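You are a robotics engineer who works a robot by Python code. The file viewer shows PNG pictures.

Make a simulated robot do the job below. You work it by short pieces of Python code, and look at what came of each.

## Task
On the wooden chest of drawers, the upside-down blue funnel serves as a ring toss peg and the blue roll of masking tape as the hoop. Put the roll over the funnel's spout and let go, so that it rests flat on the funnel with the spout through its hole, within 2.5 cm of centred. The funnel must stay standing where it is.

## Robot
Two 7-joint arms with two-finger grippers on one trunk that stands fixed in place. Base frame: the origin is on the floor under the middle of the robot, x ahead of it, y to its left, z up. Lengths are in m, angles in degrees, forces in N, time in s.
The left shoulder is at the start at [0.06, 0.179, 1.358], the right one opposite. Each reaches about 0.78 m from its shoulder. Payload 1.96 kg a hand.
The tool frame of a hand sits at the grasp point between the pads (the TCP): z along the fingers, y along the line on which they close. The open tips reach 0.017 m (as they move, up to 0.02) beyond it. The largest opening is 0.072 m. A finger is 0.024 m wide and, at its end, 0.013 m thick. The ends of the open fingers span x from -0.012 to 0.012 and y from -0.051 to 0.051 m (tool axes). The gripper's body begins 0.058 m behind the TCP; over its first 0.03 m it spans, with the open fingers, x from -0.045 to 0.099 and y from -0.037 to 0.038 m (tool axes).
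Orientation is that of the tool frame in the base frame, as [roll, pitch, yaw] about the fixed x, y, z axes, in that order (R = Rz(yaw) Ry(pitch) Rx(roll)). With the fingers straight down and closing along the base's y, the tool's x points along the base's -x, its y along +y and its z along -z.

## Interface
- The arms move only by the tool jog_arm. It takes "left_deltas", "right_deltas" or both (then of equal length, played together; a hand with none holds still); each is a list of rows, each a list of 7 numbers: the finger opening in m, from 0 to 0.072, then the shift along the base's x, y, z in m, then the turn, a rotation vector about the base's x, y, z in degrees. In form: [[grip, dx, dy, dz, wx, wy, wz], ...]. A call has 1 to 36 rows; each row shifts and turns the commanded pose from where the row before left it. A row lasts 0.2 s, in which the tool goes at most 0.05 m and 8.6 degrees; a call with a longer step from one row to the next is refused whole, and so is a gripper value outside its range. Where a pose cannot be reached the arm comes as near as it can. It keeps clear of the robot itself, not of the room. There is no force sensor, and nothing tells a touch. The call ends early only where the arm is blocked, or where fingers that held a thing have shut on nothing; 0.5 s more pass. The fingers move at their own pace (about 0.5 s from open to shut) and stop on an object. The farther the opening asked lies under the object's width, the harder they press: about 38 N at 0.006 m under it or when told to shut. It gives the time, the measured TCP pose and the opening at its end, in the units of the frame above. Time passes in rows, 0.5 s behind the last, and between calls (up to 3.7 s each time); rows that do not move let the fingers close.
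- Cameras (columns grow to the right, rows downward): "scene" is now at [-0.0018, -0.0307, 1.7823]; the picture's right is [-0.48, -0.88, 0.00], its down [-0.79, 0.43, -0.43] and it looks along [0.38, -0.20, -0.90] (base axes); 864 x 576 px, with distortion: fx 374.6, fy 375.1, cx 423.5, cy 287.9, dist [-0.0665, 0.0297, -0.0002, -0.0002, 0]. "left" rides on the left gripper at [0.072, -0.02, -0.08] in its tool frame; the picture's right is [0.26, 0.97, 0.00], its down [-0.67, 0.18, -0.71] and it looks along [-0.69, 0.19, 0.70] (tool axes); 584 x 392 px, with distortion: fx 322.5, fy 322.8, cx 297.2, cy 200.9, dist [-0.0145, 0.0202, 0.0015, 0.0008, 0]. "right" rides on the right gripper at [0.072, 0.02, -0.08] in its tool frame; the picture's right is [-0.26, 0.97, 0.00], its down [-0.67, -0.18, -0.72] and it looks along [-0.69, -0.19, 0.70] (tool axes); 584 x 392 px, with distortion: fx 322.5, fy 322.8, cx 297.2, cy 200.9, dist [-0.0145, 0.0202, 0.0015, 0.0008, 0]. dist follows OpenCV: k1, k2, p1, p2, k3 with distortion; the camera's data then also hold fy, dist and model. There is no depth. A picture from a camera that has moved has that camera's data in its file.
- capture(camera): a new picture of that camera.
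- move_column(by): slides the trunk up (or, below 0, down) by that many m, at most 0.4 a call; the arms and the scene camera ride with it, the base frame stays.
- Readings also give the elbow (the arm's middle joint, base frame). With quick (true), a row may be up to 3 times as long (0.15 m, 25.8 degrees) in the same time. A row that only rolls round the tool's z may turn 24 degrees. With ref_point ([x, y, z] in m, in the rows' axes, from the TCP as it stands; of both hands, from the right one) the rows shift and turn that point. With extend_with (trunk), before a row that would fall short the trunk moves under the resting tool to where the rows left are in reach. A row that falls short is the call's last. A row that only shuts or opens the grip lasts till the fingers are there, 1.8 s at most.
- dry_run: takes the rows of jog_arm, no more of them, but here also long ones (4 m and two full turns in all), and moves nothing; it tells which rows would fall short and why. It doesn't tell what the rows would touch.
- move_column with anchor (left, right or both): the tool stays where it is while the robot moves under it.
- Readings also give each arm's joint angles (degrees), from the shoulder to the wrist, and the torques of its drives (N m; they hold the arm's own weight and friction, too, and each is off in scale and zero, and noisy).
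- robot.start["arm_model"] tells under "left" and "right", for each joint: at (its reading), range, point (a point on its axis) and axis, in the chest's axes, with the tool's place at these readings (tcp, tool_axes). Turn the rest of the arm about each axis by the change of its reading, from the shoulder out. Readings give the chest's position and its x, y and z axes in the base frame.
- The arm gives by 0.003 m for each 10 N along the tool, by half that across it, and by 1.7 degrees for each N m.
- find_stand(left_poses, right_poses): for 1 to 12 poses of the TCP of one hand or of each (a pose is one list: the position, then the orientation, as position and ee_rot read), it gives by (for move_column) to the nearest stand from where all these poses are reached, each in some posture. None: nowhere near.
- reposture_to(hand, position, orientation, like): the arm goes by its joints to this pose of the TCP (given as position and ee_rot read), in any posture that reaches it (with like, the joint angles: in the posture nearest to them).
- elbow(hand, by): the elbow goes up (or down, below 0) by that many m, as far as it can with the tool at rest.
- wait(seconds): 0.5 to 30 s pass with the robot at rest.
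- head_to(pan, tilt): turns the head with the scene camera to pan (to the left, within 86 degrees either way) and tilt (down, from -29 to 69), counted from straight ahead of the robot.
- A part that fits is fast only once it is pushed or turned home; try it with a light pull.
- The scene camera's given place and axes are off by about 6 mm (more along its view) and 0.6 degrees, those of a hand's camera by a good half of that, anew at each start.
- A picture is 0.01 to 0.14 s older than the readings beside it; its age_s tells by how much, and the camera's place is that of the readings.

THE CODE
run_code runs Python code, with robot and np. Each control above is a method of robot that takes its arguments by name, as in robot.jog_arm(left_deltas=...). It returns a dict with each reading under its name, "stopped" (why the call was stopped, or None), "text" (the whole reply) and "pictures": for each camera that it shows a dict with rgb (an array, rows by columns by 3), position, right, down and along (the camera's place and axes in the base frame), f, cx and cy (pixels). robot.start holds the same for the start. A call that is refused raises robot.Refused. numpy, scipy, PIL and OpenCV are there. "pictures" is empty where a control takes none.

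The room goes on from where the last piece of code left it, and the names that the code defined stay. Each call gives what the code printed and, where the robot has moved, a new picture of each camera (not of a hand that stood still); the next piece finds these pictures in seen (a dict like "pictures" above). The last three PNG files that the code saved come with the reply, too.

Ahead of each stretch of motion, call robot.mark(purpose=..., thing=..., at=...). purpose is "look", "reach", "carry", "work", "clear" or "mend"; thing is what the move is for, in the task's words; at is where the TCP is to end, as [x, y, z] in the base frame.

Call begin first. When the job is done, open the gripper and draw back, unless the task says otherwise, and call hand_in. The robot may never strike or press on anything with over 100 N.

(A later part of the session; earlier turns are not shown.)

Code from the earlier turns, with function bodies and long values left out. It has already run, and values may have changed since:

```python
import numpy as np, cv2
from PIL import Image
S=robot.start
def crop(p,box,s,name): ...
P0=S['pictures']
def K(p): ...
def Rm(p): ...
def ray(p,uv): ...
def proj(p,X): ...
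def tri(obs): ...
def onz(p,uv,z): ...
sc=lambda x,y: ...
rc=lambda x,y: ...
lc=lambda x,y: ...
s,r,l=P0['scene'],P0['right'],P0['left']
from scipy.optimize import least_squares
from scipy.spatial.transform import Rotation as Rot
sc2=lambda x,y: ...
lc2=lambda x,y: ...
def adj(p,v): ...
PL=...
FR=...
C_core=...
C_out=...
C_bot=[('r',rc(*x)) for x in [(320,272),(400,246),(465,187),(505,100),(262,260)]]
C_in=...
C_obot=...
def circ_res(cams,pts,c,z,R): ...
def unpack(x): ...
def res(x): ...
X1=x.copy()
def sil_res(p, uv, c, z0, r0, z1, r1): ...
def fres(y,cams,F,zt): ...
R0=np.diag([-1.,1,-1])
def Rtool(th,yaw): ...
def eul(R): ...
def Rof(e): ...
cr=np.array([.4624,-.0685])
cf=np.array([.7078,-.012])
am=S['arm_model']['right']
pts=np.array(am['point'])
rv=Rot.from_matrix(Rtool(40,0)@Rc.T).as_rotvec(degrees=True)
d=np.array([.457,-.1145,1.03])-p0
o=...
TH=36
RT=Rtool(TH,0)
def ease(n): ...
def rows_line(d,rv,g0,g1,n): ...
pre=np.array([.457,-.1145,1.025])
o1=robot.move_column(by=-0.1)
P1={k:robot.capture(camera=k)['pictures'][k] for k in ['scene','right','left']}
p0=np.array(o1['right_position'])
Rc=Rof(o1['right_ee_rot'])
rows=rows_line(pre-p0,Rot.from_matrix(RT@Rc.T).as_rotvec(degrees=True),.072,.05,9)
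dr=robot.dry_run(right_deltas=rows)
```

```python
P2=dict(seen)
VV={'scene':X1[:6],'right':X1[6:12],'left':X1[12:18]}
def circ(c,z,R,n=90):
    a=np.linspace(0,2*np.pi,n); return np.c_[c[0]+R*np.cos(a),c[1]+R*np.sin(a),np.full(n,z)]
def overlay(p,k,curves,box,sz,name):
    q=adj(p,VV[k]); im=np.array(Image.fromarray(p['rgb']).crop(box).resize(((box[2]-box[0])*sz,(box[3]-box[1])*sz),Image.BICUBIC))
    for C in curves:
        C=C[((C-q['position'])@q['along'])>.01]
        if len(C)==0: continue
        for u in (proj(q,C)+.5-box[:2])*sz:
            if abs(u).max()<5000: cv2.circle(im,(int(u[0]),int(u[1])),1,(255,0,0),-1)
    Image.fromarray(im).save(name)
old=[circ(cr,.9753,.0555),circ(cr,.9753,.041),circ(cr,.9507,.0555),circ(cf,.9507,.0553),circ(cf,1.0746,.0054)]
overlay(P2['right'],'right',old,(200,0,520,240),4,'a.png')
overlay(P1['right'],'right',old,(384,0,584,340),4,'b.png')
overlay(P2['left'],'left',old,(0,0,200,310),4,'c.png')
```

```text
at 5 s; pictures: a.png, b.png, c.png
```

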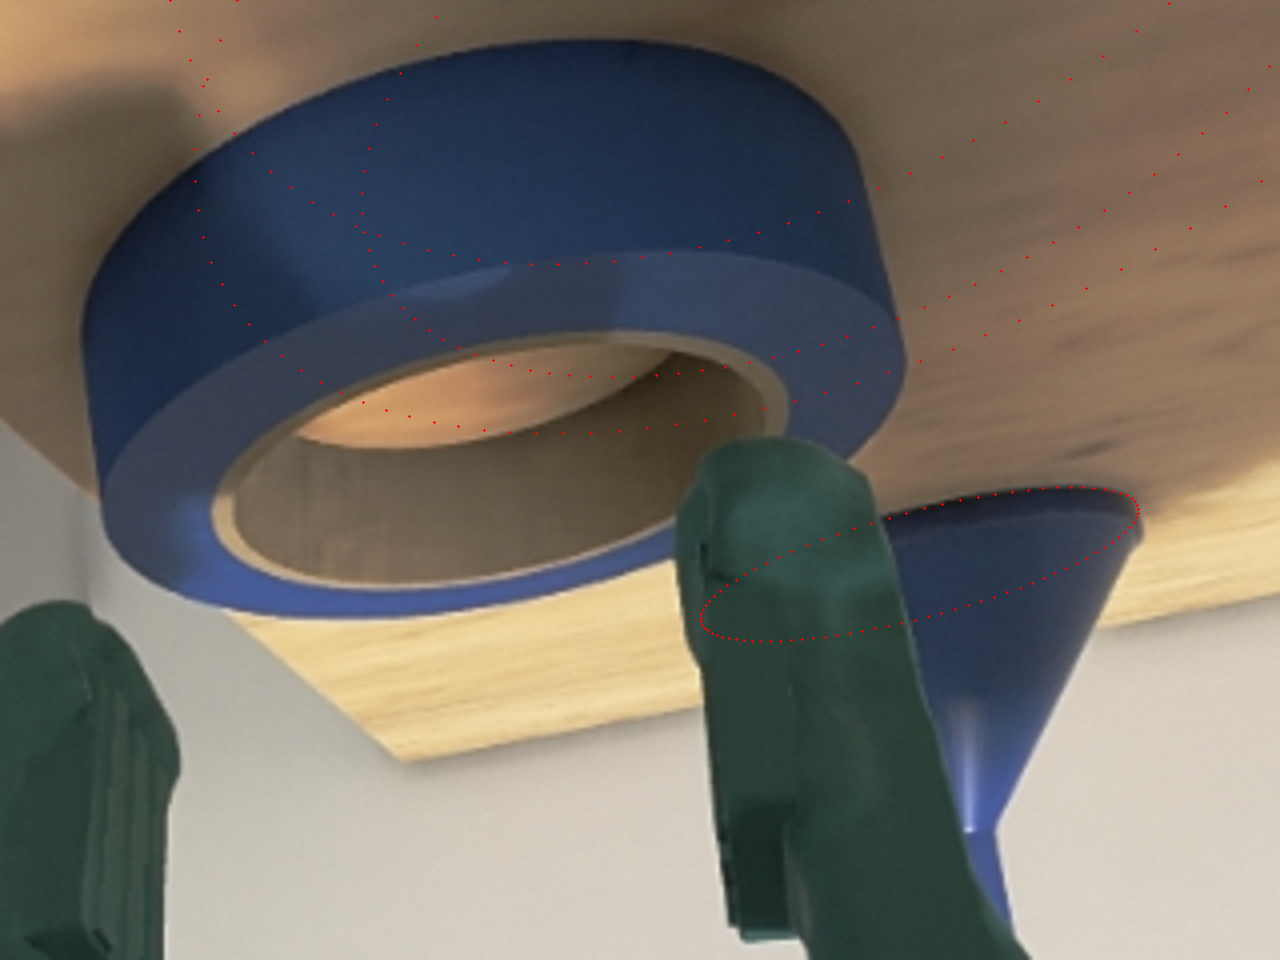

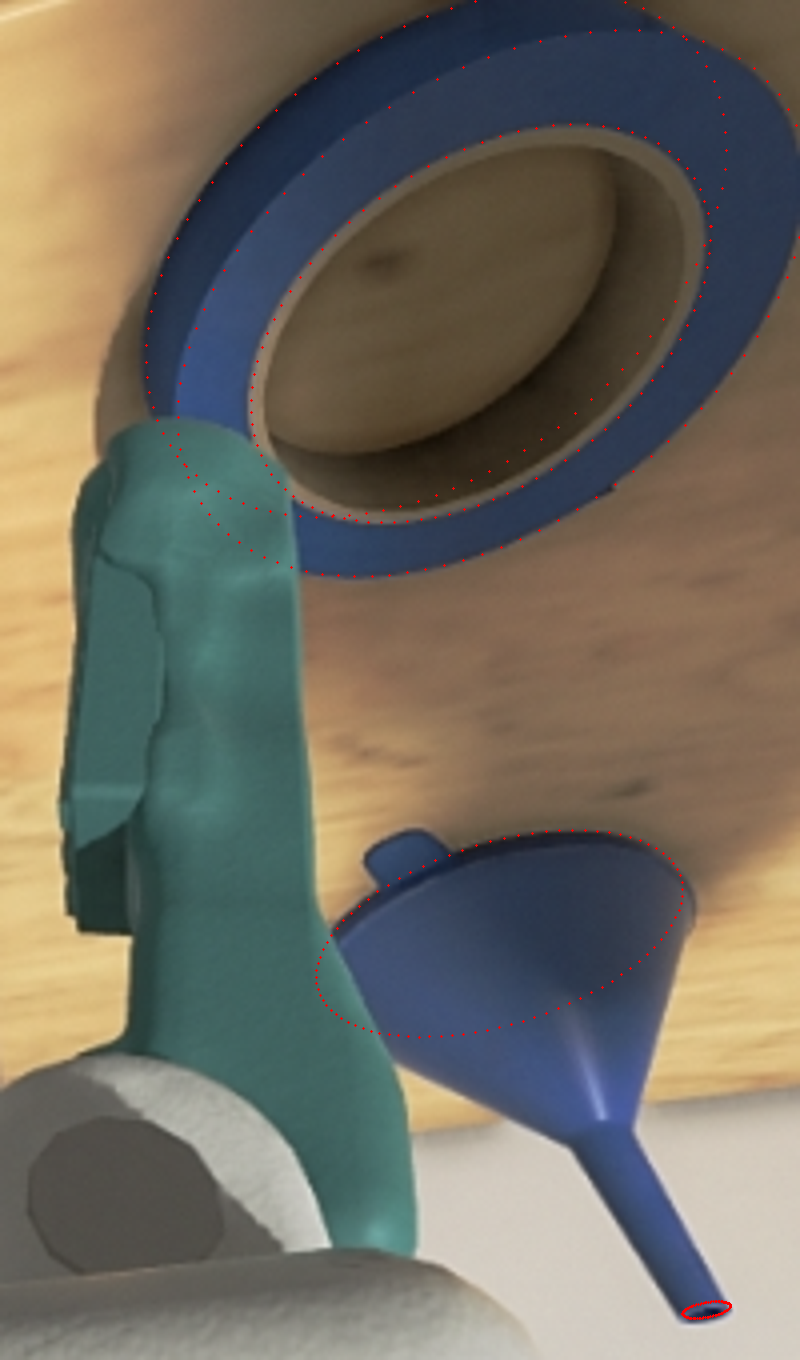

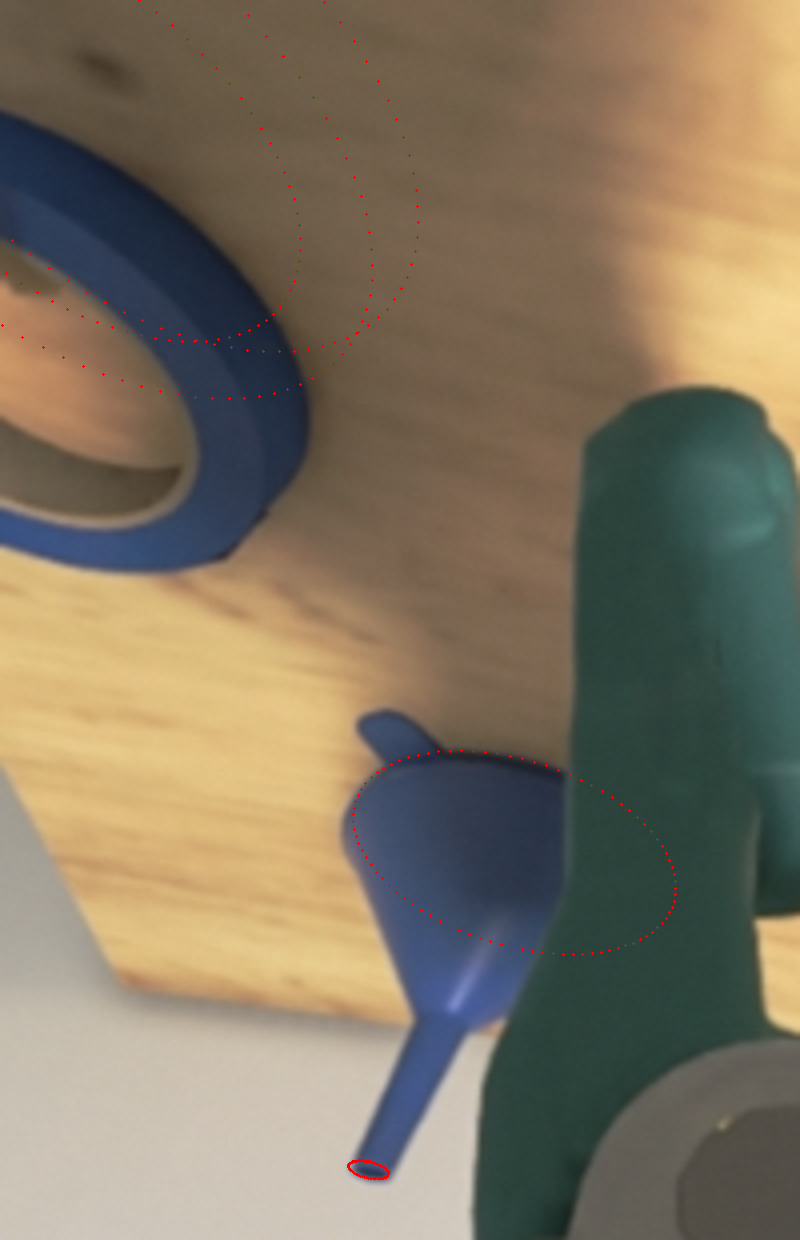

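```python
ra=lambda x,y:(200+x/4-.5,y/4-.5)
rb=lambda x,y:(384+x/4-.5,y/4-.5)
VIEWS={'s':(s,0),'r':(r,1),'l':(l,2),'r1':(P1['right'],1),'l1':(P1['left'],2),'r2':(P2['right'],1),'l2':(P2['left'],2)}
def unpack2(x): return {k:adj(p,x[6*i:6*i+6]) for k,(p,i) in VIEWS.items()}
PL2=[list(f) for f in PL]; FR2=[list(f) for f in FR]
PL2[8]+=[('r2',ra(402,763)),('l2',lc(124,988))]
PL2[9]+=[('r1',rb(383,264)),('l2',lc(103,68))]
PL2[10]+=[('r1',rb(630,789)),('r2',ra(1096,448))]
FR2[0]+=[('r1',rb(705,1311)),('l2',lc(372,1171))]
FR2[1]+=[('r1',rb(614,489))]
mk=lambda k,f,L:[(k,f(*a)) for a in L]
OLD={'core':C_core+mk('r1',rb,[(250,400),(295,280),(400,182),(560,126),(660,149),(708,235),(670,350),(560,463),(385,524)]),
 'out':C_out+mk('r1',rb,[(355,578),(500,549),(700,409),(780,280),(770,90)]),'bot':C_bot+mk('r1',rb,[(350,454),(480,405),(570,315),(614,210)]),'in':C_in,
 'obot':C_obot+mk('r1',rb,[(144,340),(180,225),(280,108),(400,29)])}
NEW={'core':mk('r2',ra,[(211,515),(260,442),(400,369),(600,331),(720,341),(790,408),(640,541),(520,574),(380,590),(260,570)])+mk('l2',lc,[(198,445),(160,512),(95,529),(20,514),(150,345),(60,270)]),
 'out':mk('r2',ra,[(103,520),(150,582),(250,613),(360,619),(500,604),(640,569),(870,440),(907,370),(850,285),(680,251),(500,268),(300,327),(180,398)])+mk('l2',lc,[(135,572),(40,558)]),
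 'bot':mk('r2',ra,[(320,443),(400,449),(500,434),(600,398),(660,363)])+mk('l2',lc,[(140,468),(60,450),(5,421)]),
 'in':mk('r2',ra,[(233,505),(280,563),(380,581),(520,566),(640,532),(768,412)]),
 'obot':mk('r2',ra,[(82,330),(125,232),(250,130),(400,69),(600,39),(750,63),(835,125)])+mk('l2',lc,[(5,111),(120,171),(220,255),(290,350),(310,430)])}
def ringres(cams,D,c,zt,h,Rc,Ro,Ri):
    o=[]
    for key,z,R in [('core',zt+h,Rc),('out',zt+h,Ro),('bot',zt,Ri),('in',zt+h,Ri),('obot',zt,Ro)]:
        o+=list(np.array(circ_res(cams,D[key],c,z,R))/.6)
    return o
def res2(x):
    cams=unpack2(x); zt=x[18]
    o=list(x[:6]/np.array([.004,.004,.007,.007,.007,.007]))+list(x[6:12]/np.array([.002,.002,.004,.004,.004,.004]))+list(x[12:18]/np.array([.002,.002,.004,.004,.004,.004]))
    i=25
    for f in PL2:
        X=np.r_[x[i:i+2],zt]; i+=2
        for k,uv in f: o+=list((proj(cams[k],X)[0]-uv)/.6)
    for f in FR2:
        X=x[i:i+3]; i+=3
        for k,uv in f: o+=list((proj(cams[k],X)[0]-uv)/.6)
    o+=ringres(cams,OLD,x[19:21],zt,*x[21:25])+ringres(cams,NEW,x[-2:],zt,*x[21:25])
    return np.array(o)
sol=least_squares(res2,np.r_[X1,.52,-.11],loss='soft_l1',x_scale=.01); X2=x=sol.x
sd=np.sqrt(np.diag(np.linalg.inv(sol.jac.T@sol.jac)))
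print(x[:18].reshape(3,6)); print(x[18:25],sd[18:25]); print('new',x[-2:],sd[-2:]); print('tip',x[47:50],sd[47:50]); print(np.std(sol.fun),np.abs(sol.fun).max())
VV={'scene':X2[:6],'right':X2[6:12],'left':X2[12:18]}
cr2=x[-2:]; zt=x[18]; h,Rc_,Ro_,Ri_=x[21:25]
pn=robot.capture(camera='right')['pictures']['right']
overlay(pn,'right',[circ(cr2,zt+h,Ro_),circ(cr2,zt+h,Rc_),circ(cr2,zt,Ro_)],(200,0,520,240),4,'a.png')
```

```text
[[ 0.0016  0.0002  0.0016  0.0054  0.0051  0.0024]
 [-0.001  -0.0045 -0.002  -0.0004 -0.0019  0.0022]
 [ 0.0005  0.0013  0.0015  0.0005  0.0008  0.0039]]
[ 0.947   0.4619 -0.0687  0.0247  0.0412  0.0558  0.0378] [0.0014 0.0008 0.0018 0.0002 0.0002 0.0002 0.0002]
new [ 0.5253 -0.1057] [0.0008 0.0018]
tip [ 0.7086 -0.0126  1.0724] [0.0016 0.0019 0.0014]
0.6838596448934905 3.143991300196422
at 5 s; pictures: a.png
```

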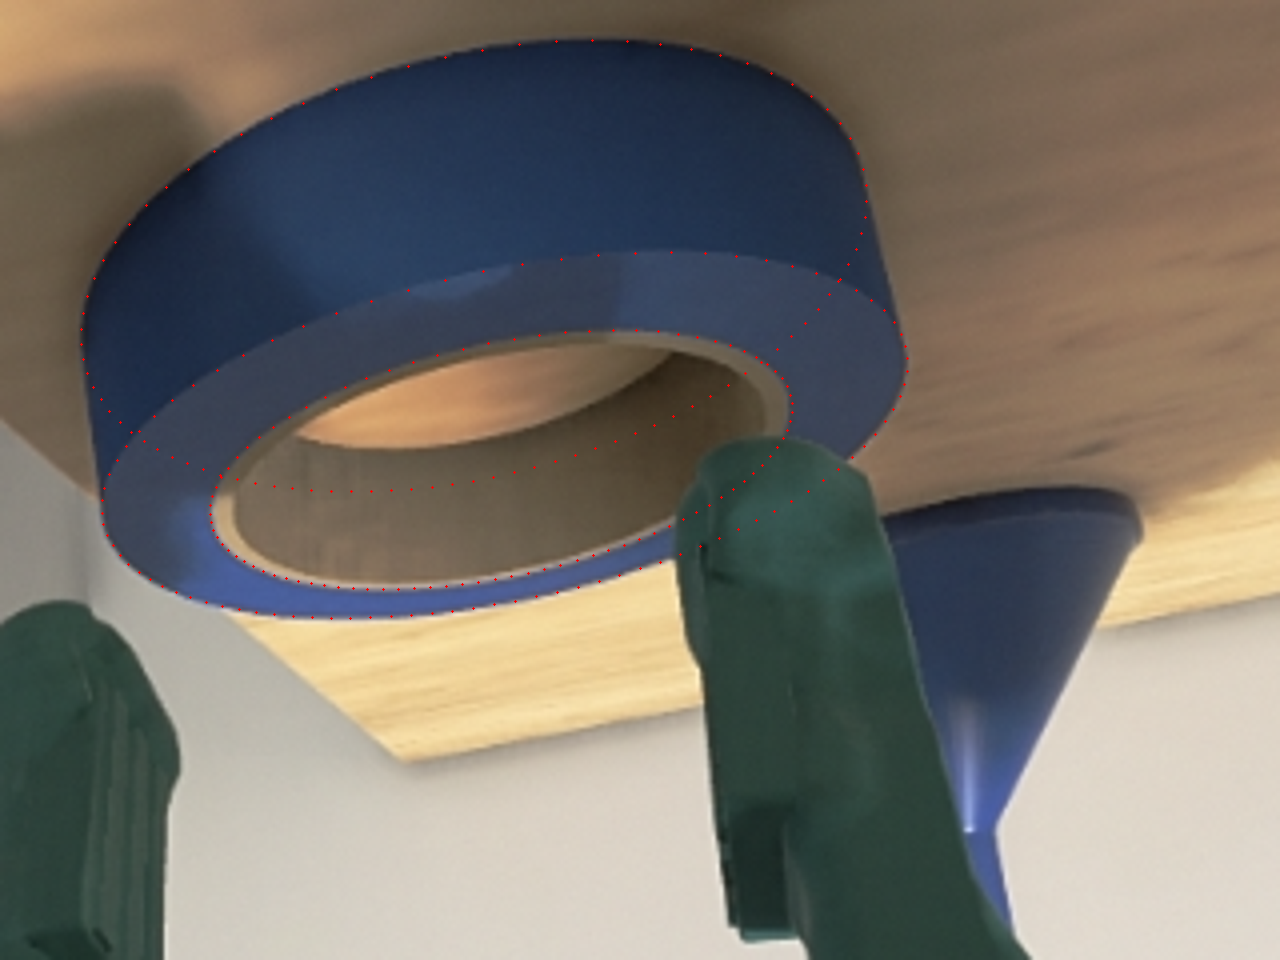

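```python
def sm(t,a,b):
    u=np.clip((t-a)/(b-a),0,1); return u*u*(3-2*u)
def rows_path(Pp,G,RV=None):
    D=np.diff(Pp,axis=0); W=np.zeros_like(D) if RV is None else np.diff(RV,axis=0)
    G=np.broadcast_to(G,len(D))
    return [[float(g),*map(float,d),*map(float,w)] for g,d,w in zip(G,D,W)]
g=np.array([cr2[0]-.006,cr2[1]-.0463,zt+h+.007])
p0=np.array([.4564,-.1143,1.0253]); d=g-p0
t=np.linspace(0,1,10)
Pp=p0+np.c_[d[0]*sm(t,0,.6),d[1]*sm(t,0,.6),d[2]*sm(t,.2,1)]
print(Pp)
robot.mark(purpose='reach',thing='blue roll of masking tape',at=[float(a) for a in g])
o3=robot.jog_arm(right_deltas=rows_path(Pp,np.r_[.046,[.042]*8])); print(o3['text'])
```

```text
[[ 0.4564 -0.1143  1.0253]
 [ 0.4621 -0.1177  1.0253]
 [ 0.4759 -0.126   1.0252]
 [ 0.4931 -0.1363  1.0218]
 [ 0.5088 -0.1457  1.0149]
 [ 0.5183 -0.1514  1.0059]
 [ 0.5193 -0.152   0.9962]
 [ 0.5193 -0.152   0.9875]
 [ 0.5193 -0.152   0.9812]
 [ 0.5193 -0.152   0.9787]]
time: 6.7
left_position: [0.3746, 0.1518, 1.1875]
left_ee_rot: [180.0, -0.2, 179.9]
left_opening: 0.072
left_joint angles: [-4.0, 0.3, 1.0, 124.5, 0.0, 55.1, 5.0]
left_joint torques: [0.28, -6.07, 0.21, -5.28, 0.06, 0.02, -0.02]
left_elbow: [0.0964, 0.1746, 1.5247]
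right_position: [0.5189, -0.1528, 0.979]
right_ee_rot: [180.0, 35.8, -179.7]
right_opening: 0.042
right_joint angles: [-18.0, 47.4, -14.6, 116.0, -12.9, -18.5, 24.7]
right_joint torques: [-0.72, -17.47, -1.12, -2.26, 0.18, -0.41, 0.05]
right_elbow: [0.2736, -0.1181, 1.4157]
right joints allow a turn about the tool's z of: [310.0, -230.0]
trunk travel left (down, up): [-0.803, 0.187]
chest position: [0.001, -0.0, 1.2579]
chest axes: [[1.0, 0.0, -0.0018], [0.0, 1.0, -0.0001], [0.0018, 0.0001, 1.0]]
head pan, tilt: [-28.5, 64.6]
at 7 s; pictures: scene, right
```

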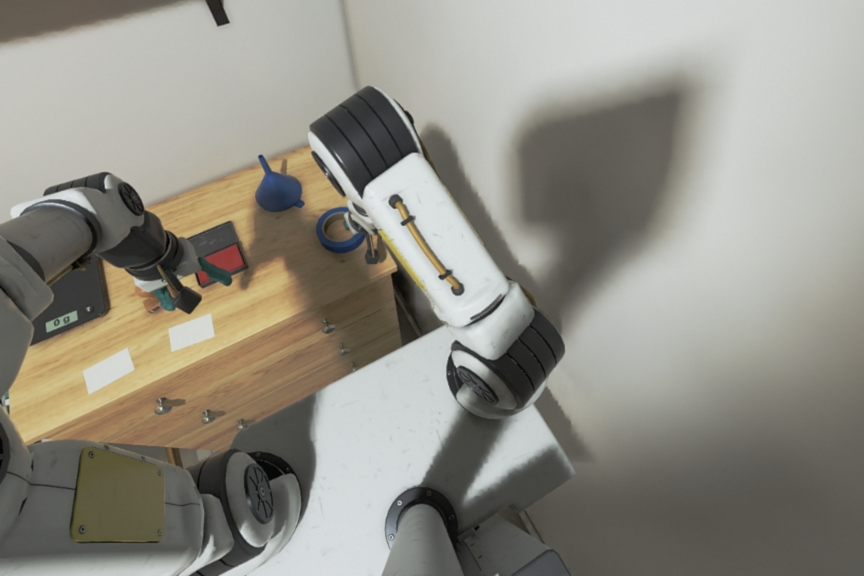

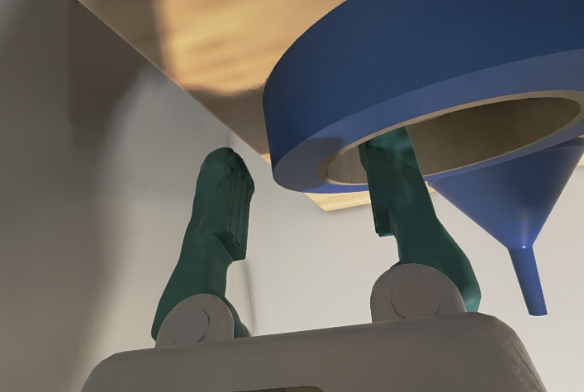

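```python
P3=dict(seen)
def toolpts(o,L): return np.array(o['right_position'])+np.array(L)@Rof(o['right_ee_rot']).T
fing=[toolpts(o3,[[xx,yy,zz] for zz in np.linspace(-.02,.02,9)]) for xx in (-.012,.012) for yy in (-.021,.021)]
overlay(P3['right'],'right',[circ(cr2,zt+h,Ro_),circ(cr2,zt+h,Rc_),circ(cr2,zt,Ro_),circ(X2[47:49],X2[49],.0054)]+fing,(160,0,584,330),3,'a.png')
```

```text
at 7 s; pictures: a.png
```

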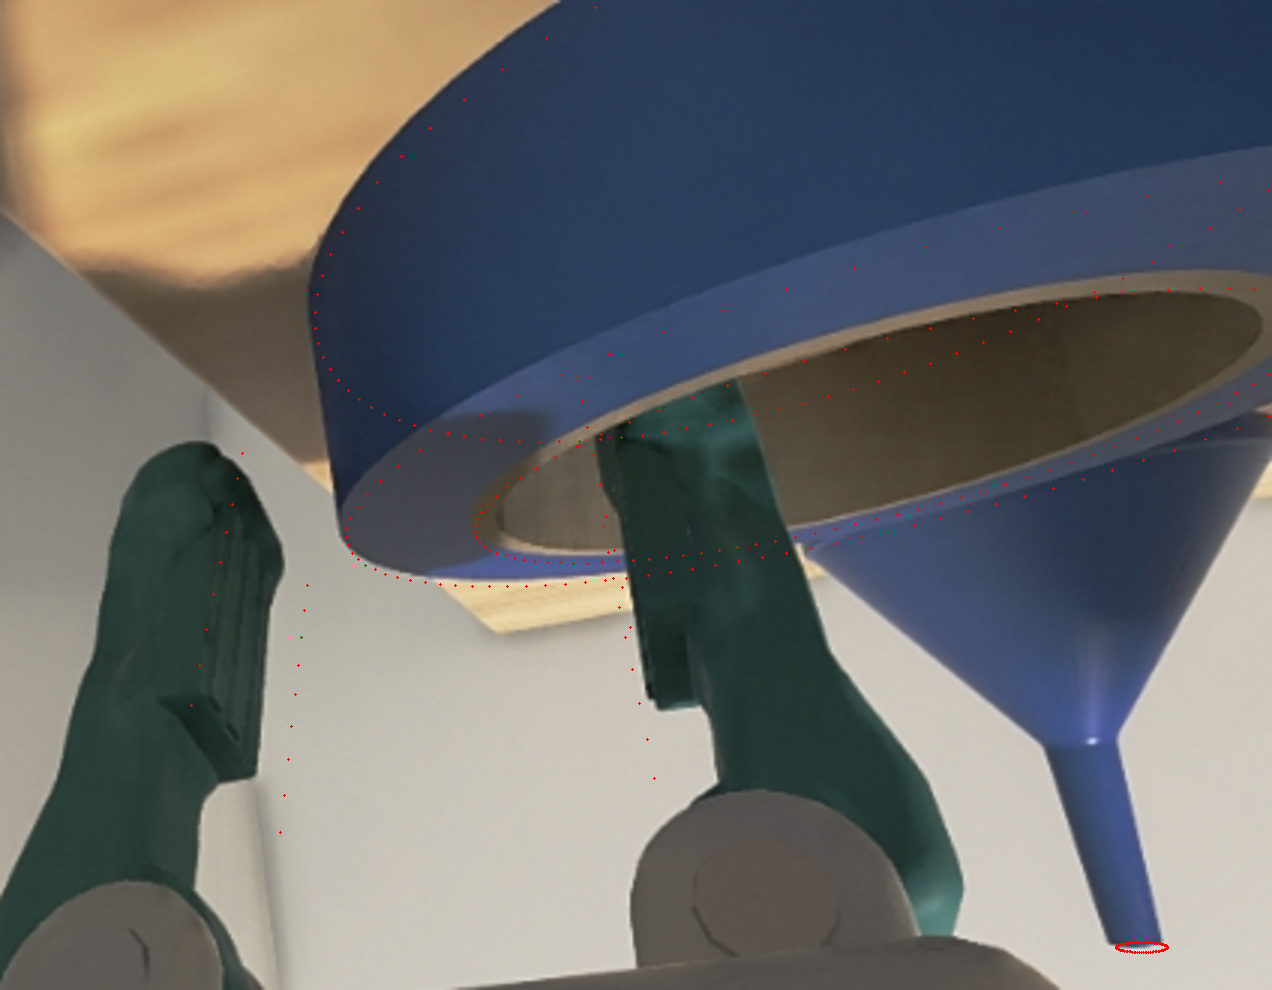

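```python
o4=robot.jog_arm(right_deltas=[[0.008,0,0,0,0,0,0]]); print(o4['text'])
```

```text
time: 7.7
left_position: [0.3745, 0.1519, 1.1875]
left_ee_rot: [180.0, -0.2, 179.9]
left_opening: 0.072
left_joint angles: [-4.0, 0.4, 1.0, 124.5, 0.0, 55.1, 5.0]
left_joint torques: [0.32, -6.33, 0.06, -5.27, 0.04, 0.03, 0.01]
left_elbow: [0.0964, 0.1746, 1.5247]
right_position: [0.5186, -0.1517, 0.9791]
right_ee_rot: [-180.0, 35.7, -179.7]
right_opening: 0.0163
right_joint angles: [-17.9, 47.4, -14.4, 115.9, -13.0, -18.3, 24.8]
right_joint torques: [-0.23, -17.37, -0.92, -2.58, -0.02, -0.31, 0.03]
right_elbow: [0.275, -0.1189, 1.417]
right joints allow a turn about the tool's z of: [310.0, -230.0]
trunk travel left (down, up): [-0.803, 0.187]
chest position: [0.0009, 0.0001, 1.2579]
chest axes: [[1.0, 0.0, -0.0017], [0.0, 1.0, -0.0001], [0.0017, 0.0001, 1.0]]
head pan, tilt: [-28.5, 64.6]
at 8 s; pictures: scene, right
```

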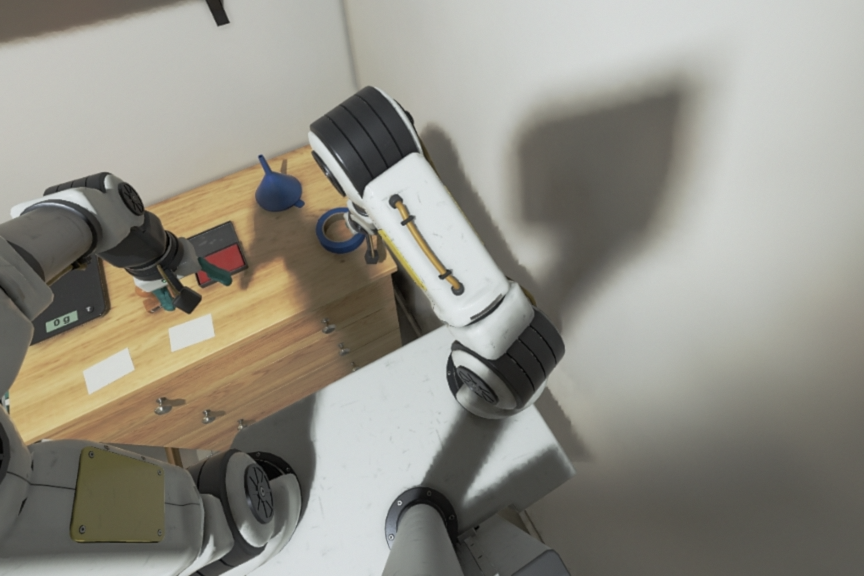

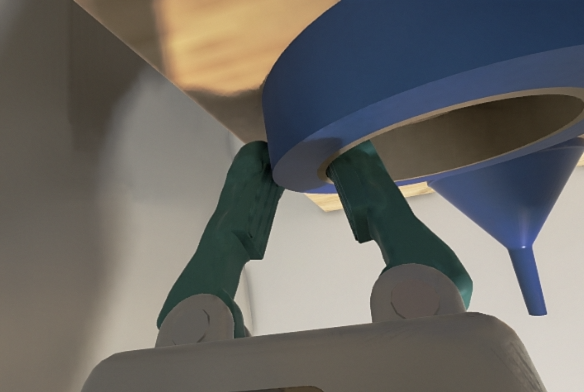

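```python
P4=dict(seen)
cmd=g.copy()
mid=np.array([.612,-.105,1.125]); d=mid-cmd
t=np.linspace(0,1,10)
Pp=cmd+np.c_[d[0]*sm(t,.2,1),d[1]*sm(t,.2,1),d[2]*sm(t,0,.95)]
robot.mark(purpose='carry',thing='blue roll of masking tape',at=[.7025,-.059,1.022])
rows=rows_path(Pp,.008)
dr=robot.dry_run(right_deltas=rows+[[.008,.0905,.046,0,0,0,0],[.008,0,0,-.105,0,0,0]]); print(dr['text'])
if 'every row' in dr['text']:
    o5=robot.jog_arm(right_deltas=rows); print(o5['text']); cmd=mid
    pl5=robot.capture(camera='left')['pictures']['left']; Image.fromarray(pl5['rgb']).save('a.png')
```

```text
every row is in reach
time: 9.9
left_position: [0.3746, 0.152, 1.1875]
left_ee_rot: [180.0, -0.2, 179.9]
left_opening: 0.072
left_joint angles: [-4.0, 0.3, 1.0, 124.6, 0.0, 55.1, 5.1]
left_joint torques: [0.19, -6.11, 0.03, -5.19, 0.08, 0.03, -0.03]
left_elbow: [0.0964, 0.1746, 1.5247]
right_position: [0.6108, -0.1056, 1.1252]
right_ee_rot: [-179.8, 36.2, -179.6]
right_opening: 0.0163
right_joint angles: [-12.6, 35.3, -4.0, 95.7, -15.4, 13.6, 23.6]
right_joint torques: [-0.9, -20.8, -0.39, -5.24, -0.12, -0.49, 0.1]
right_elbow: [0.2405, -0.1411, 1.4574]
right joints allow a turn about the tool's z of: [210.0, -230.0]
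trunk travel left (down, up): [-0.803, 0.187]
chest position: [0.0029, -0.0004, 1.2568]
chest axes: [[1.0, 0.0, -0.002], [0.0, 1.0, -0.0002], [0.002, 0.0002, 1.0]]
head pan, tilt: [-28.5, 64.6]
at 10 s; pictures: scene, right, a.png
```

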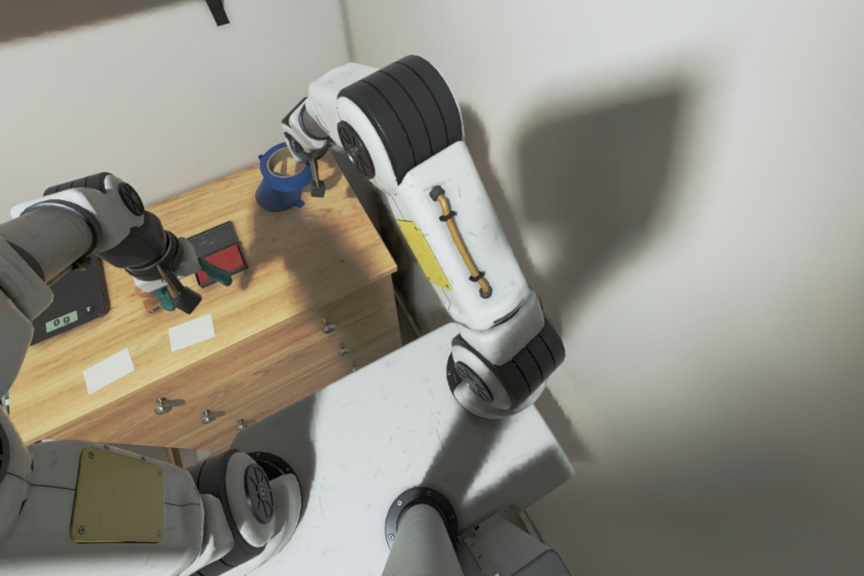

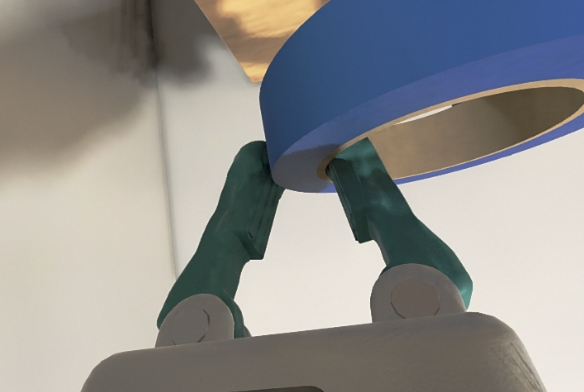

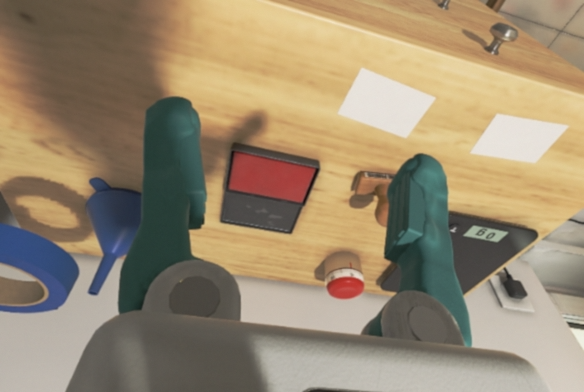

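```python
P5=dict(seen); P5['left']=pl5
crop(P5['right'],(240,0,584,220),4,'a.png')
crop(P4['right'],(240,0,584,330),4,'b.png')
crop(P5['left'],(0,160,160,320),6,'c.png')
```

```text
at 10 s; pictures: a.png, b.png, c.png
```

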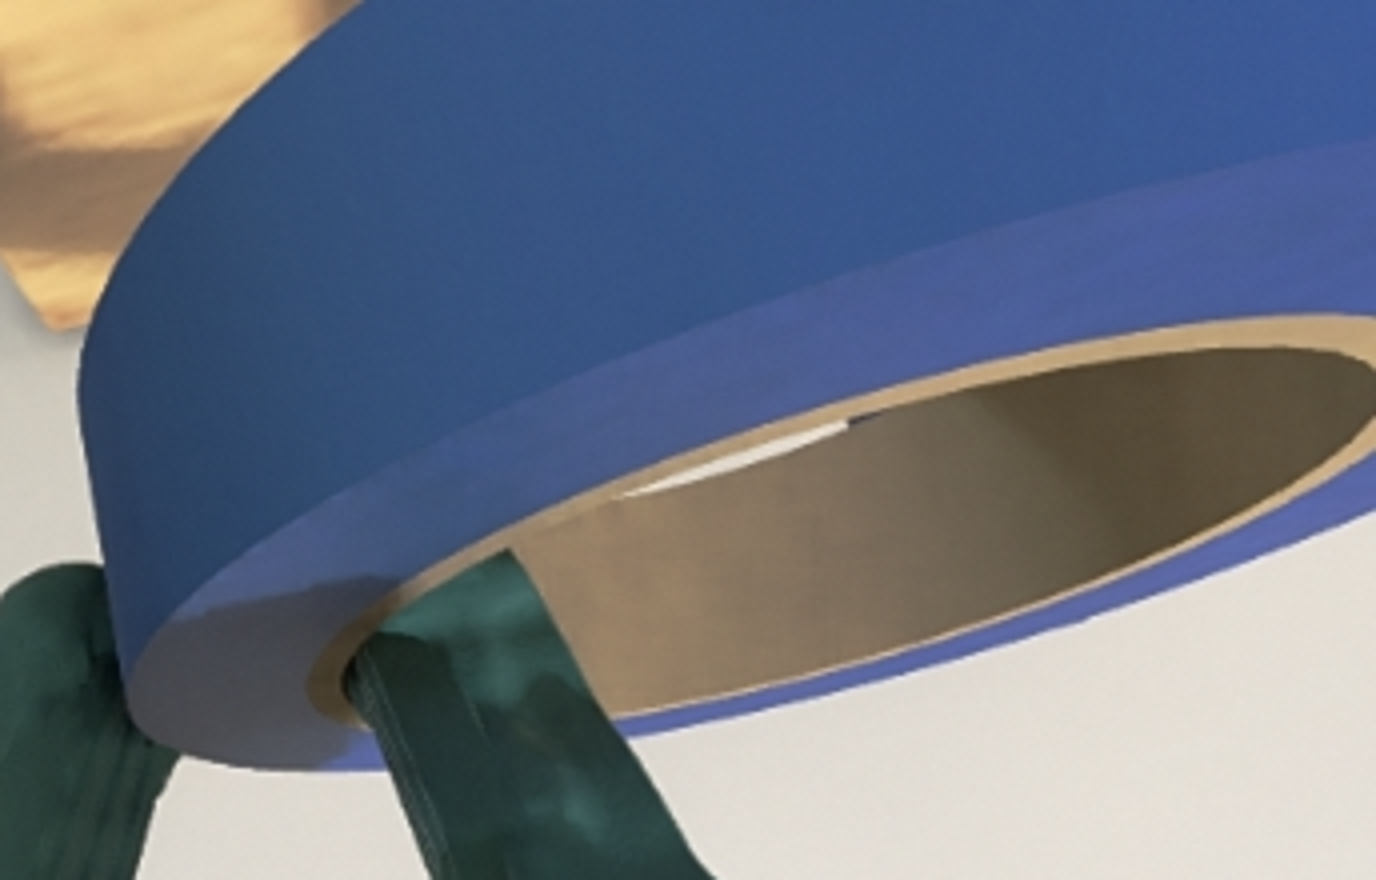

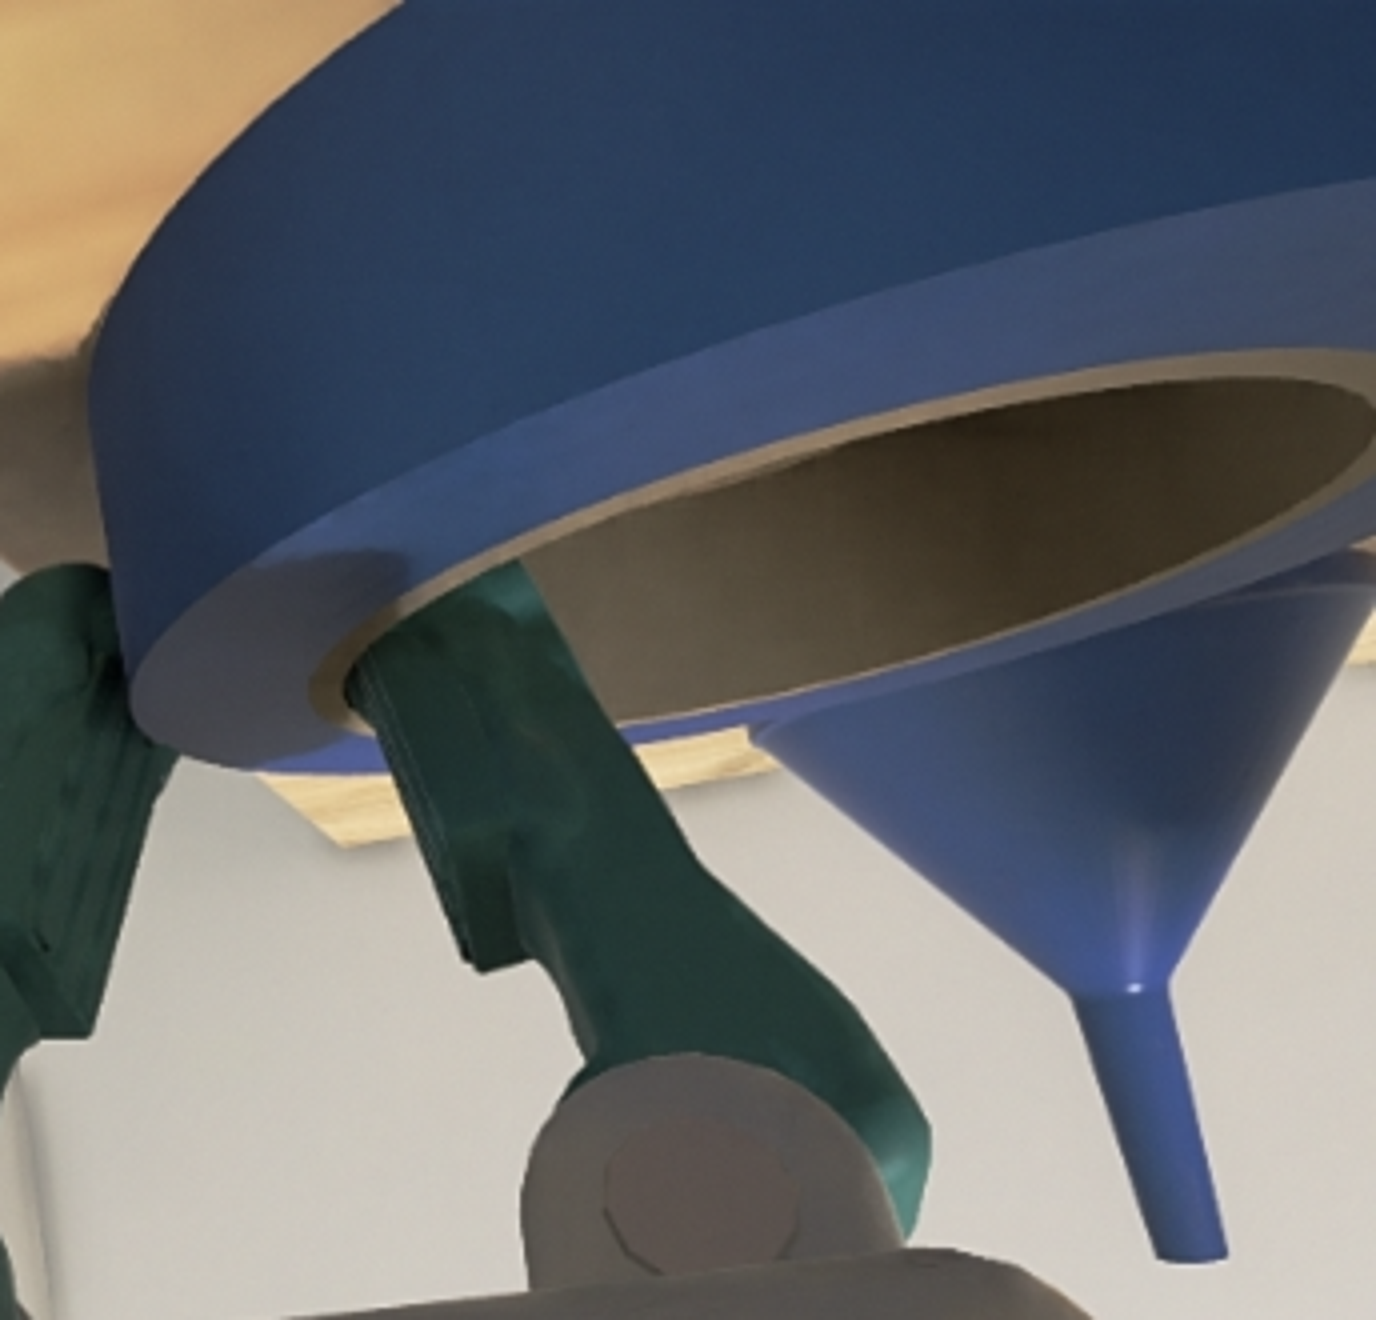

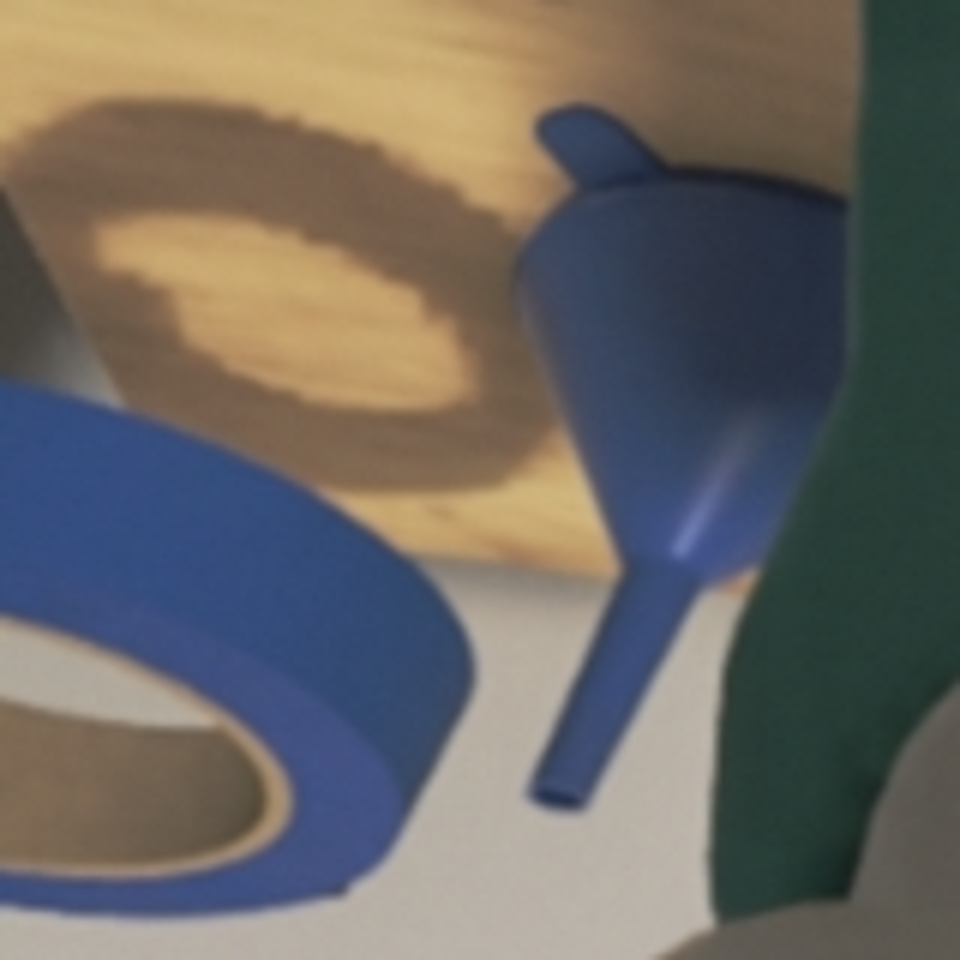

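```python
rd=lambda x,y:(240+x/4-.5,y/4-.5)
ld=lambda x,y:(x/6-.5,160+y/6-.5)
def ring_frame(y):  # y: top centre (3), rx, ry
    return y[:3],Rot.from_rotvec([y[3],y[4],0]).as_matrix()
def ring_curve(y,dz,R,n=360):
    c,Q=ring_frame(y); return c+circ((0,0),dz,R,n)@Q.T
def curve_dist(p,C,uvs):
    ok=((C-p['position'])@p['along'])>.015
    U=proj(p,C); U[~ok]=1e5; out=[]
    for uv in uvs:
        i=np.argmin(np.linalg.norm((U[:-1]+U[1:])/2-uv,axis=1)); tt=U[i+1]-U[i]; tt/=np.linalg.norm(tt); e=np.array(uv)-U[i]
        out.append(e[0]*tt[1]-e[1]*tt[0])
    return out
def ringres3(cams,D,y,h,Rc,Ro,Ri):
    o=[]
    for key,dz,R in [('core',0,Rc),('out',0,Ro),('bot',-h,Ri),('in',0,Ri),('obot',-h,Ro)]:
        for k in sorted({a for a,_ in D.get(key,[])}):
            o+=curve_dist(cams[k],ring_curve(y,dz,R),[uv for a,uv in D[key] if a==k])
    return np.array(o)/.6
H5={'core':mk('r5',rd,[(306,685),(330,720),(400,588),(600,481),(800,412),(1000,354),(1300,313),(1370,456),(1200,545),(1000,623),(700,706)])+mk('l5',ld,[(294,800),(230,868),(100,880),(10,612),(120,649),(230,712)]),
'out':mk('r5',rd,[(128,700),(200,760),(330,771),(700,724),(900,676),(1200,583),(1370,512),(300,513),(600,366),(900,254),(1200,170)])+mk('l5',ld,[(20,907),(160,916),(280,906)]),
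'bot':mk('r5',rd,[(700,478),(800,447)])+mk('l5',ld,[(10,698),(100,718),(190,729)]),
'in':mk('r5',rd,[(1250,346),(1050,371),(1340,449),(1200,533),(450,582),(750,446)])+mk('l5',ld,[(266,795),(100,865)]),
'obot':mk('r5',rd,[(78,380),(105,283),(170,183),(260,83),(355,4)])+mk('l5',ld,[(10,378),(150,418),(300,485),(420,572),(474,660)])}
H4={'core':mk('r4',rd,[(309,690),(400,603),(600,504),(800,437),(1000,386),(1290,348),(1370,473),(1200,561),(1000,636),(700,715)]),
'out':mk('r4',rd,[(131,705),(200,762),(330,774),(700,732),(1370,536),(300,530),(600,395),(900,286),(1200,208)]),
'in':mk('r4',rd,[(1240,376),(1050,399),(1340,470),(1200,551),(450,594)]),
'obot':mk('r4',rd,[(89,390),(115,298),(180,203),(280,100),(400,4)])}
VIEWS.update({'r4':(P4['right'],1),'r5':(P5['right'],1),'l5':(P5['left'],2)})
PL3=[list(f) for f in PL2]; FR3=[list(f) for f in FR2]
PL3[8]+=[('r4',rd(343,848)),('r5',rd(52,331))]
FR3[0]+=[('r4',rd(1192,1258)),('l5',ld(558,797))]
FS=mk('r4',rd,[(800,779),(900,858),(1000,937),(1060,985),(1180,964),(1250,831),(1340,663),(1085,1040),(1150,1238),(1180,1040),(1223,1238)])+\
 mk('l5',ld,[(514,285),(555,405),(600,510),(600,625),(550,738),(670,650),(610,764),(740,171),(820,192)])+\
 mk('r1',rb,[(570,830),(650,847),(696,910),(670,1010),(645,1095),(420,1067),(500,1108),(560,1138),(350,915),(620,1220),(680,1215)])+\
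 mk('r2',ra,[(1050,487),(950,501),(1143,528),(1100,622),(1050,722),(1005,812)])
VK=list(VIEWS)
def fun_res(cams,F,c,zt,R0,hr,R1,hn,rn,rt,ztip):
    o=[]
    for k,uv in F:
        p=cams[k]; dist=np.linalg.norm(p['position']-np.r_[c,1.0])
        o.append(min(sil_res(p,uv,c,zt,R0,zt+hr,R0),sil2(p,uv,c,zt+hr,R1,zt+hn,rn),sil2(p,uv,c,zt+hn,rn,ztip,rt))/dist*330/.6)
    return np.array(o)
def sil2(p,uv,c,z0,r0,z1,r1):
    o,d=ray(p,uv); tc=(np.array(c)-o[:2])@d[:2]/(d[:2]@d[:2])
    ta,tb=sorted([(z0-o[2])/d[2],(z1-o[2])/d[2]]); a,b=max(ta,tc-.1),min(tb,tc+.1)
    if a>=b: return 1.
    X=o+np.outer(np.linspace(a,b,400),d)
    return np.min(np.linalg.norm(X[:,:2]-c,axis=1)-(r0+(r1-r0)*(X[:,2]-z0)/(z1-z0)))
N2=len(X2)
def cams3(x):
    pv=x[N2+16:].reshape(-1,6)
    return {k:adj(adj(VIEWS[k][0],x[6*VIEWS[k][1]:6*VIEWS[k][1]+6]),pv[j]) for j,k in enumerate(VK)}
def res3(x):
    cams=cams3(x); zt=x[18]
    o=list(x[:6]/np.array([.004,.004,.007,.007,.007,.007]))+list(x[6:12]/np.array([.002,.002,.004,.004,.004,.004]))+list(x[12:18]/np.array([.002,.002,.004,.004,.004,.004]))
    o+=list((x[N2+16:].reshape(-1,6)/np.array([.0005]*3+[.0015]*3)).ravel())
    i=25
    for f in PL3:
        X=np.r_[x[i:i+2],zt]; i+=2
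        for k,uv in f: o+=list((proj(cams[k],X)[0]-uv)/.6)
    for f in FR3:
        X=x[i:i+3]; i+=3
        for k,uv in f: o+=list((proj(cams[k],X)[0]-uv)/.6)
    o+=ringres(cams,OLD,x[19:21],zt,*x[21:25])+ringres(cams,NEW,x[N2-2:N2],zt,*x[21:25])
    o+=list(ringres3(cams,H4,x[N2:N2+5],*x[21:25]))+list(ringres3(cams,H5,x[N2+5:N2+10],*x[21:25]))
    o+=[(x[N2+2]-zt-x[21])/.0005]
    o+=list(fun_res(cams,FS,x[47:49],zt,*x[N2+10:N2+16],x[49]))
    return np.array(o)
x0=np.r_[X2,.525,-.106,.971,0,0,.617,-.06,1.116,-.03,0,.0555,.006,.054,.072,.0075,.005,np.zeros(6*len(VK))]
import time; t0=time.time()
sol=least_squares(res3,x0,loss='soft_l1',x_scale=.01,max_nfev=15); X3=x=sol.x; print(time.time()-t0,sol.status)
print(x[:18].reshape(3,6)); print(x[18:25]); print('new',x[N2-2:N2],'tip',x[47:50]); print('H4',x[N2:N2+5],'H5',x[N2+5:N2+10],np.degrees(x[N2+8:N2+10])); print('funnel',x[N2+10:N2+16]); print(x[N2+16:].reshape(-1,6)); print(np.std(sol.fun),np.abs(sol.fun).max())
```

```text
29.76351833343506 0
[[ 0.001  -0.0006  0.0028  0.0066  0.0042  0.0022]
 [-0.0001 -0.0015 -0.002   0.0026 -0.0012  0.0035]
 [-0.0003  0.0032  0.0013  0.001   0.0005  0.0032]]
[ 0.95    0.4629 -0.0685  0.0248  0.041   0.0557  0.0376]
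new [ 0.5255 -0.1056] tip [ 0.7091 -0.013   1.0745]
H4 [ 0.5243 -0.1039  0.9746 -0.0087 -0.0004] H5 [ 0.6156 -0.0577  1.1204 -0.0228 -0.011 ] [-1.3043 -0.6319]
funnel [0.0552 0.0096 0.0535 0.0716 0.0083 0.0056]
[[ 0.     -0.      0.      0.0002  0.0002  0.0001]
 [-0.0002  0.      0.0002 -0.0008 -0.0007 -0.0003]
 [ 0.      0.0002  0.0001 -0.0003  0.0004 -0.0002]
 [-0.     -0.0001 -0.0001  0.0001 -0.0003  0.0009]
 [-0.     -0.     -0.      0.     -0.     -0.    ]
 [-0.0003  0.0003  0.0002 -0.0001 -0.0004  0.0001]
 [-0.      0.     -0.      0.0001 -0.0005  0.0003]
 [ 0.0003 -0.     -0.0002  0.0014  0.0007 -0.0008]
 [ 0.0003 -0.0002  0.0008 -0.0009  0.0005  0.0015]
 [-0.     -0.0001 -0.      0.0003  0.0001  0.0003]]
0.6209585614389848 2.689821292536578
at 10 s; pictures: none, as the robot has not moved
```

```python
VV={'scene':X3[:6],'right':X3[6:12],'left':X3[12:18]}
def toolcam(p,o):
    q=adj(p,VV['right']); R=Rof(o['right_ee_rot']); q=dict(q)
    q['position']=R.T@(q['position']-np.array(o['right_position']))
    for k in ('right','down','along'): q[k]=R.T@q[k]
    return q
tc=toolcam(P4['right'],o4); print(tc['position'])
def symtri(uvp,uvm):
    o1_,d1=ray(tc,uvp); o2_,d2=ray(tc,uvm); M=np.array([1,-1,1]); o2_=o2_*M; d2=d2*M
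    A=np.c_[d1,-d2]; tt=np.linalg.lstsq(A,o2_-o1_,rcond=None)[0]; return o1_+tt[0]*d1,o2_+tt[1]*d2
print('pivot',symtri((415,298.5),(190,326)))
for xx in (.015,.02,.025):
    for uv in [(415,298.5),(190,326)]:
        o,d=ray(tc,uv); print(xx,o+d*(xx-o[0])/d[0])
def fmask(p):
    a=cv2.GaussianBlur(p['rgb'],(0,0),.7).astype(float); return (a[...,1]>a[...,0]*1.2)&(a[...,1]>a[...,2]*.88)
ims=[P0['right'],P2['right'],P3['right'],P4['right']]
Image.fromarray(np.vstack([np.hstack([fmask(ims[0]),fmask(ims[1])]),np.hstack([fmask(ims[2]),fmask(ims[3])])]).astype(np.uint8)*255).save('a.png')
# pad's upper near corner on the -y finger for the 4 openings
Image.fromarray(np.hstack([np.array(Image.fromarray(p['rgb']).crop((150,130,300,290)).resize((450,480),Image.BICUBIC)) for p in ims])).save('b.png')
```

```text
[ 0.0736  0.0196 -0.0802]
pivot (array([ 0.0046,  0.027 , -0.0466]), array([ 0.0047,  0.027 , -0.0465]))
0.015 [ 0.015   0.0259 -0.0516]
0.015 [ 0.015  -0.02   -0.0515]
0.02 [ 0.02    0.0253 -0.0541]
0.02 [ 0.02   -0.0166 -0.054 ]
0.025 [ 0.025   0.0248 -0.0565]
0.025 [ 0.025  -0.0133 -0.0564]
at 10 s; pictures: a.png, b.png
```

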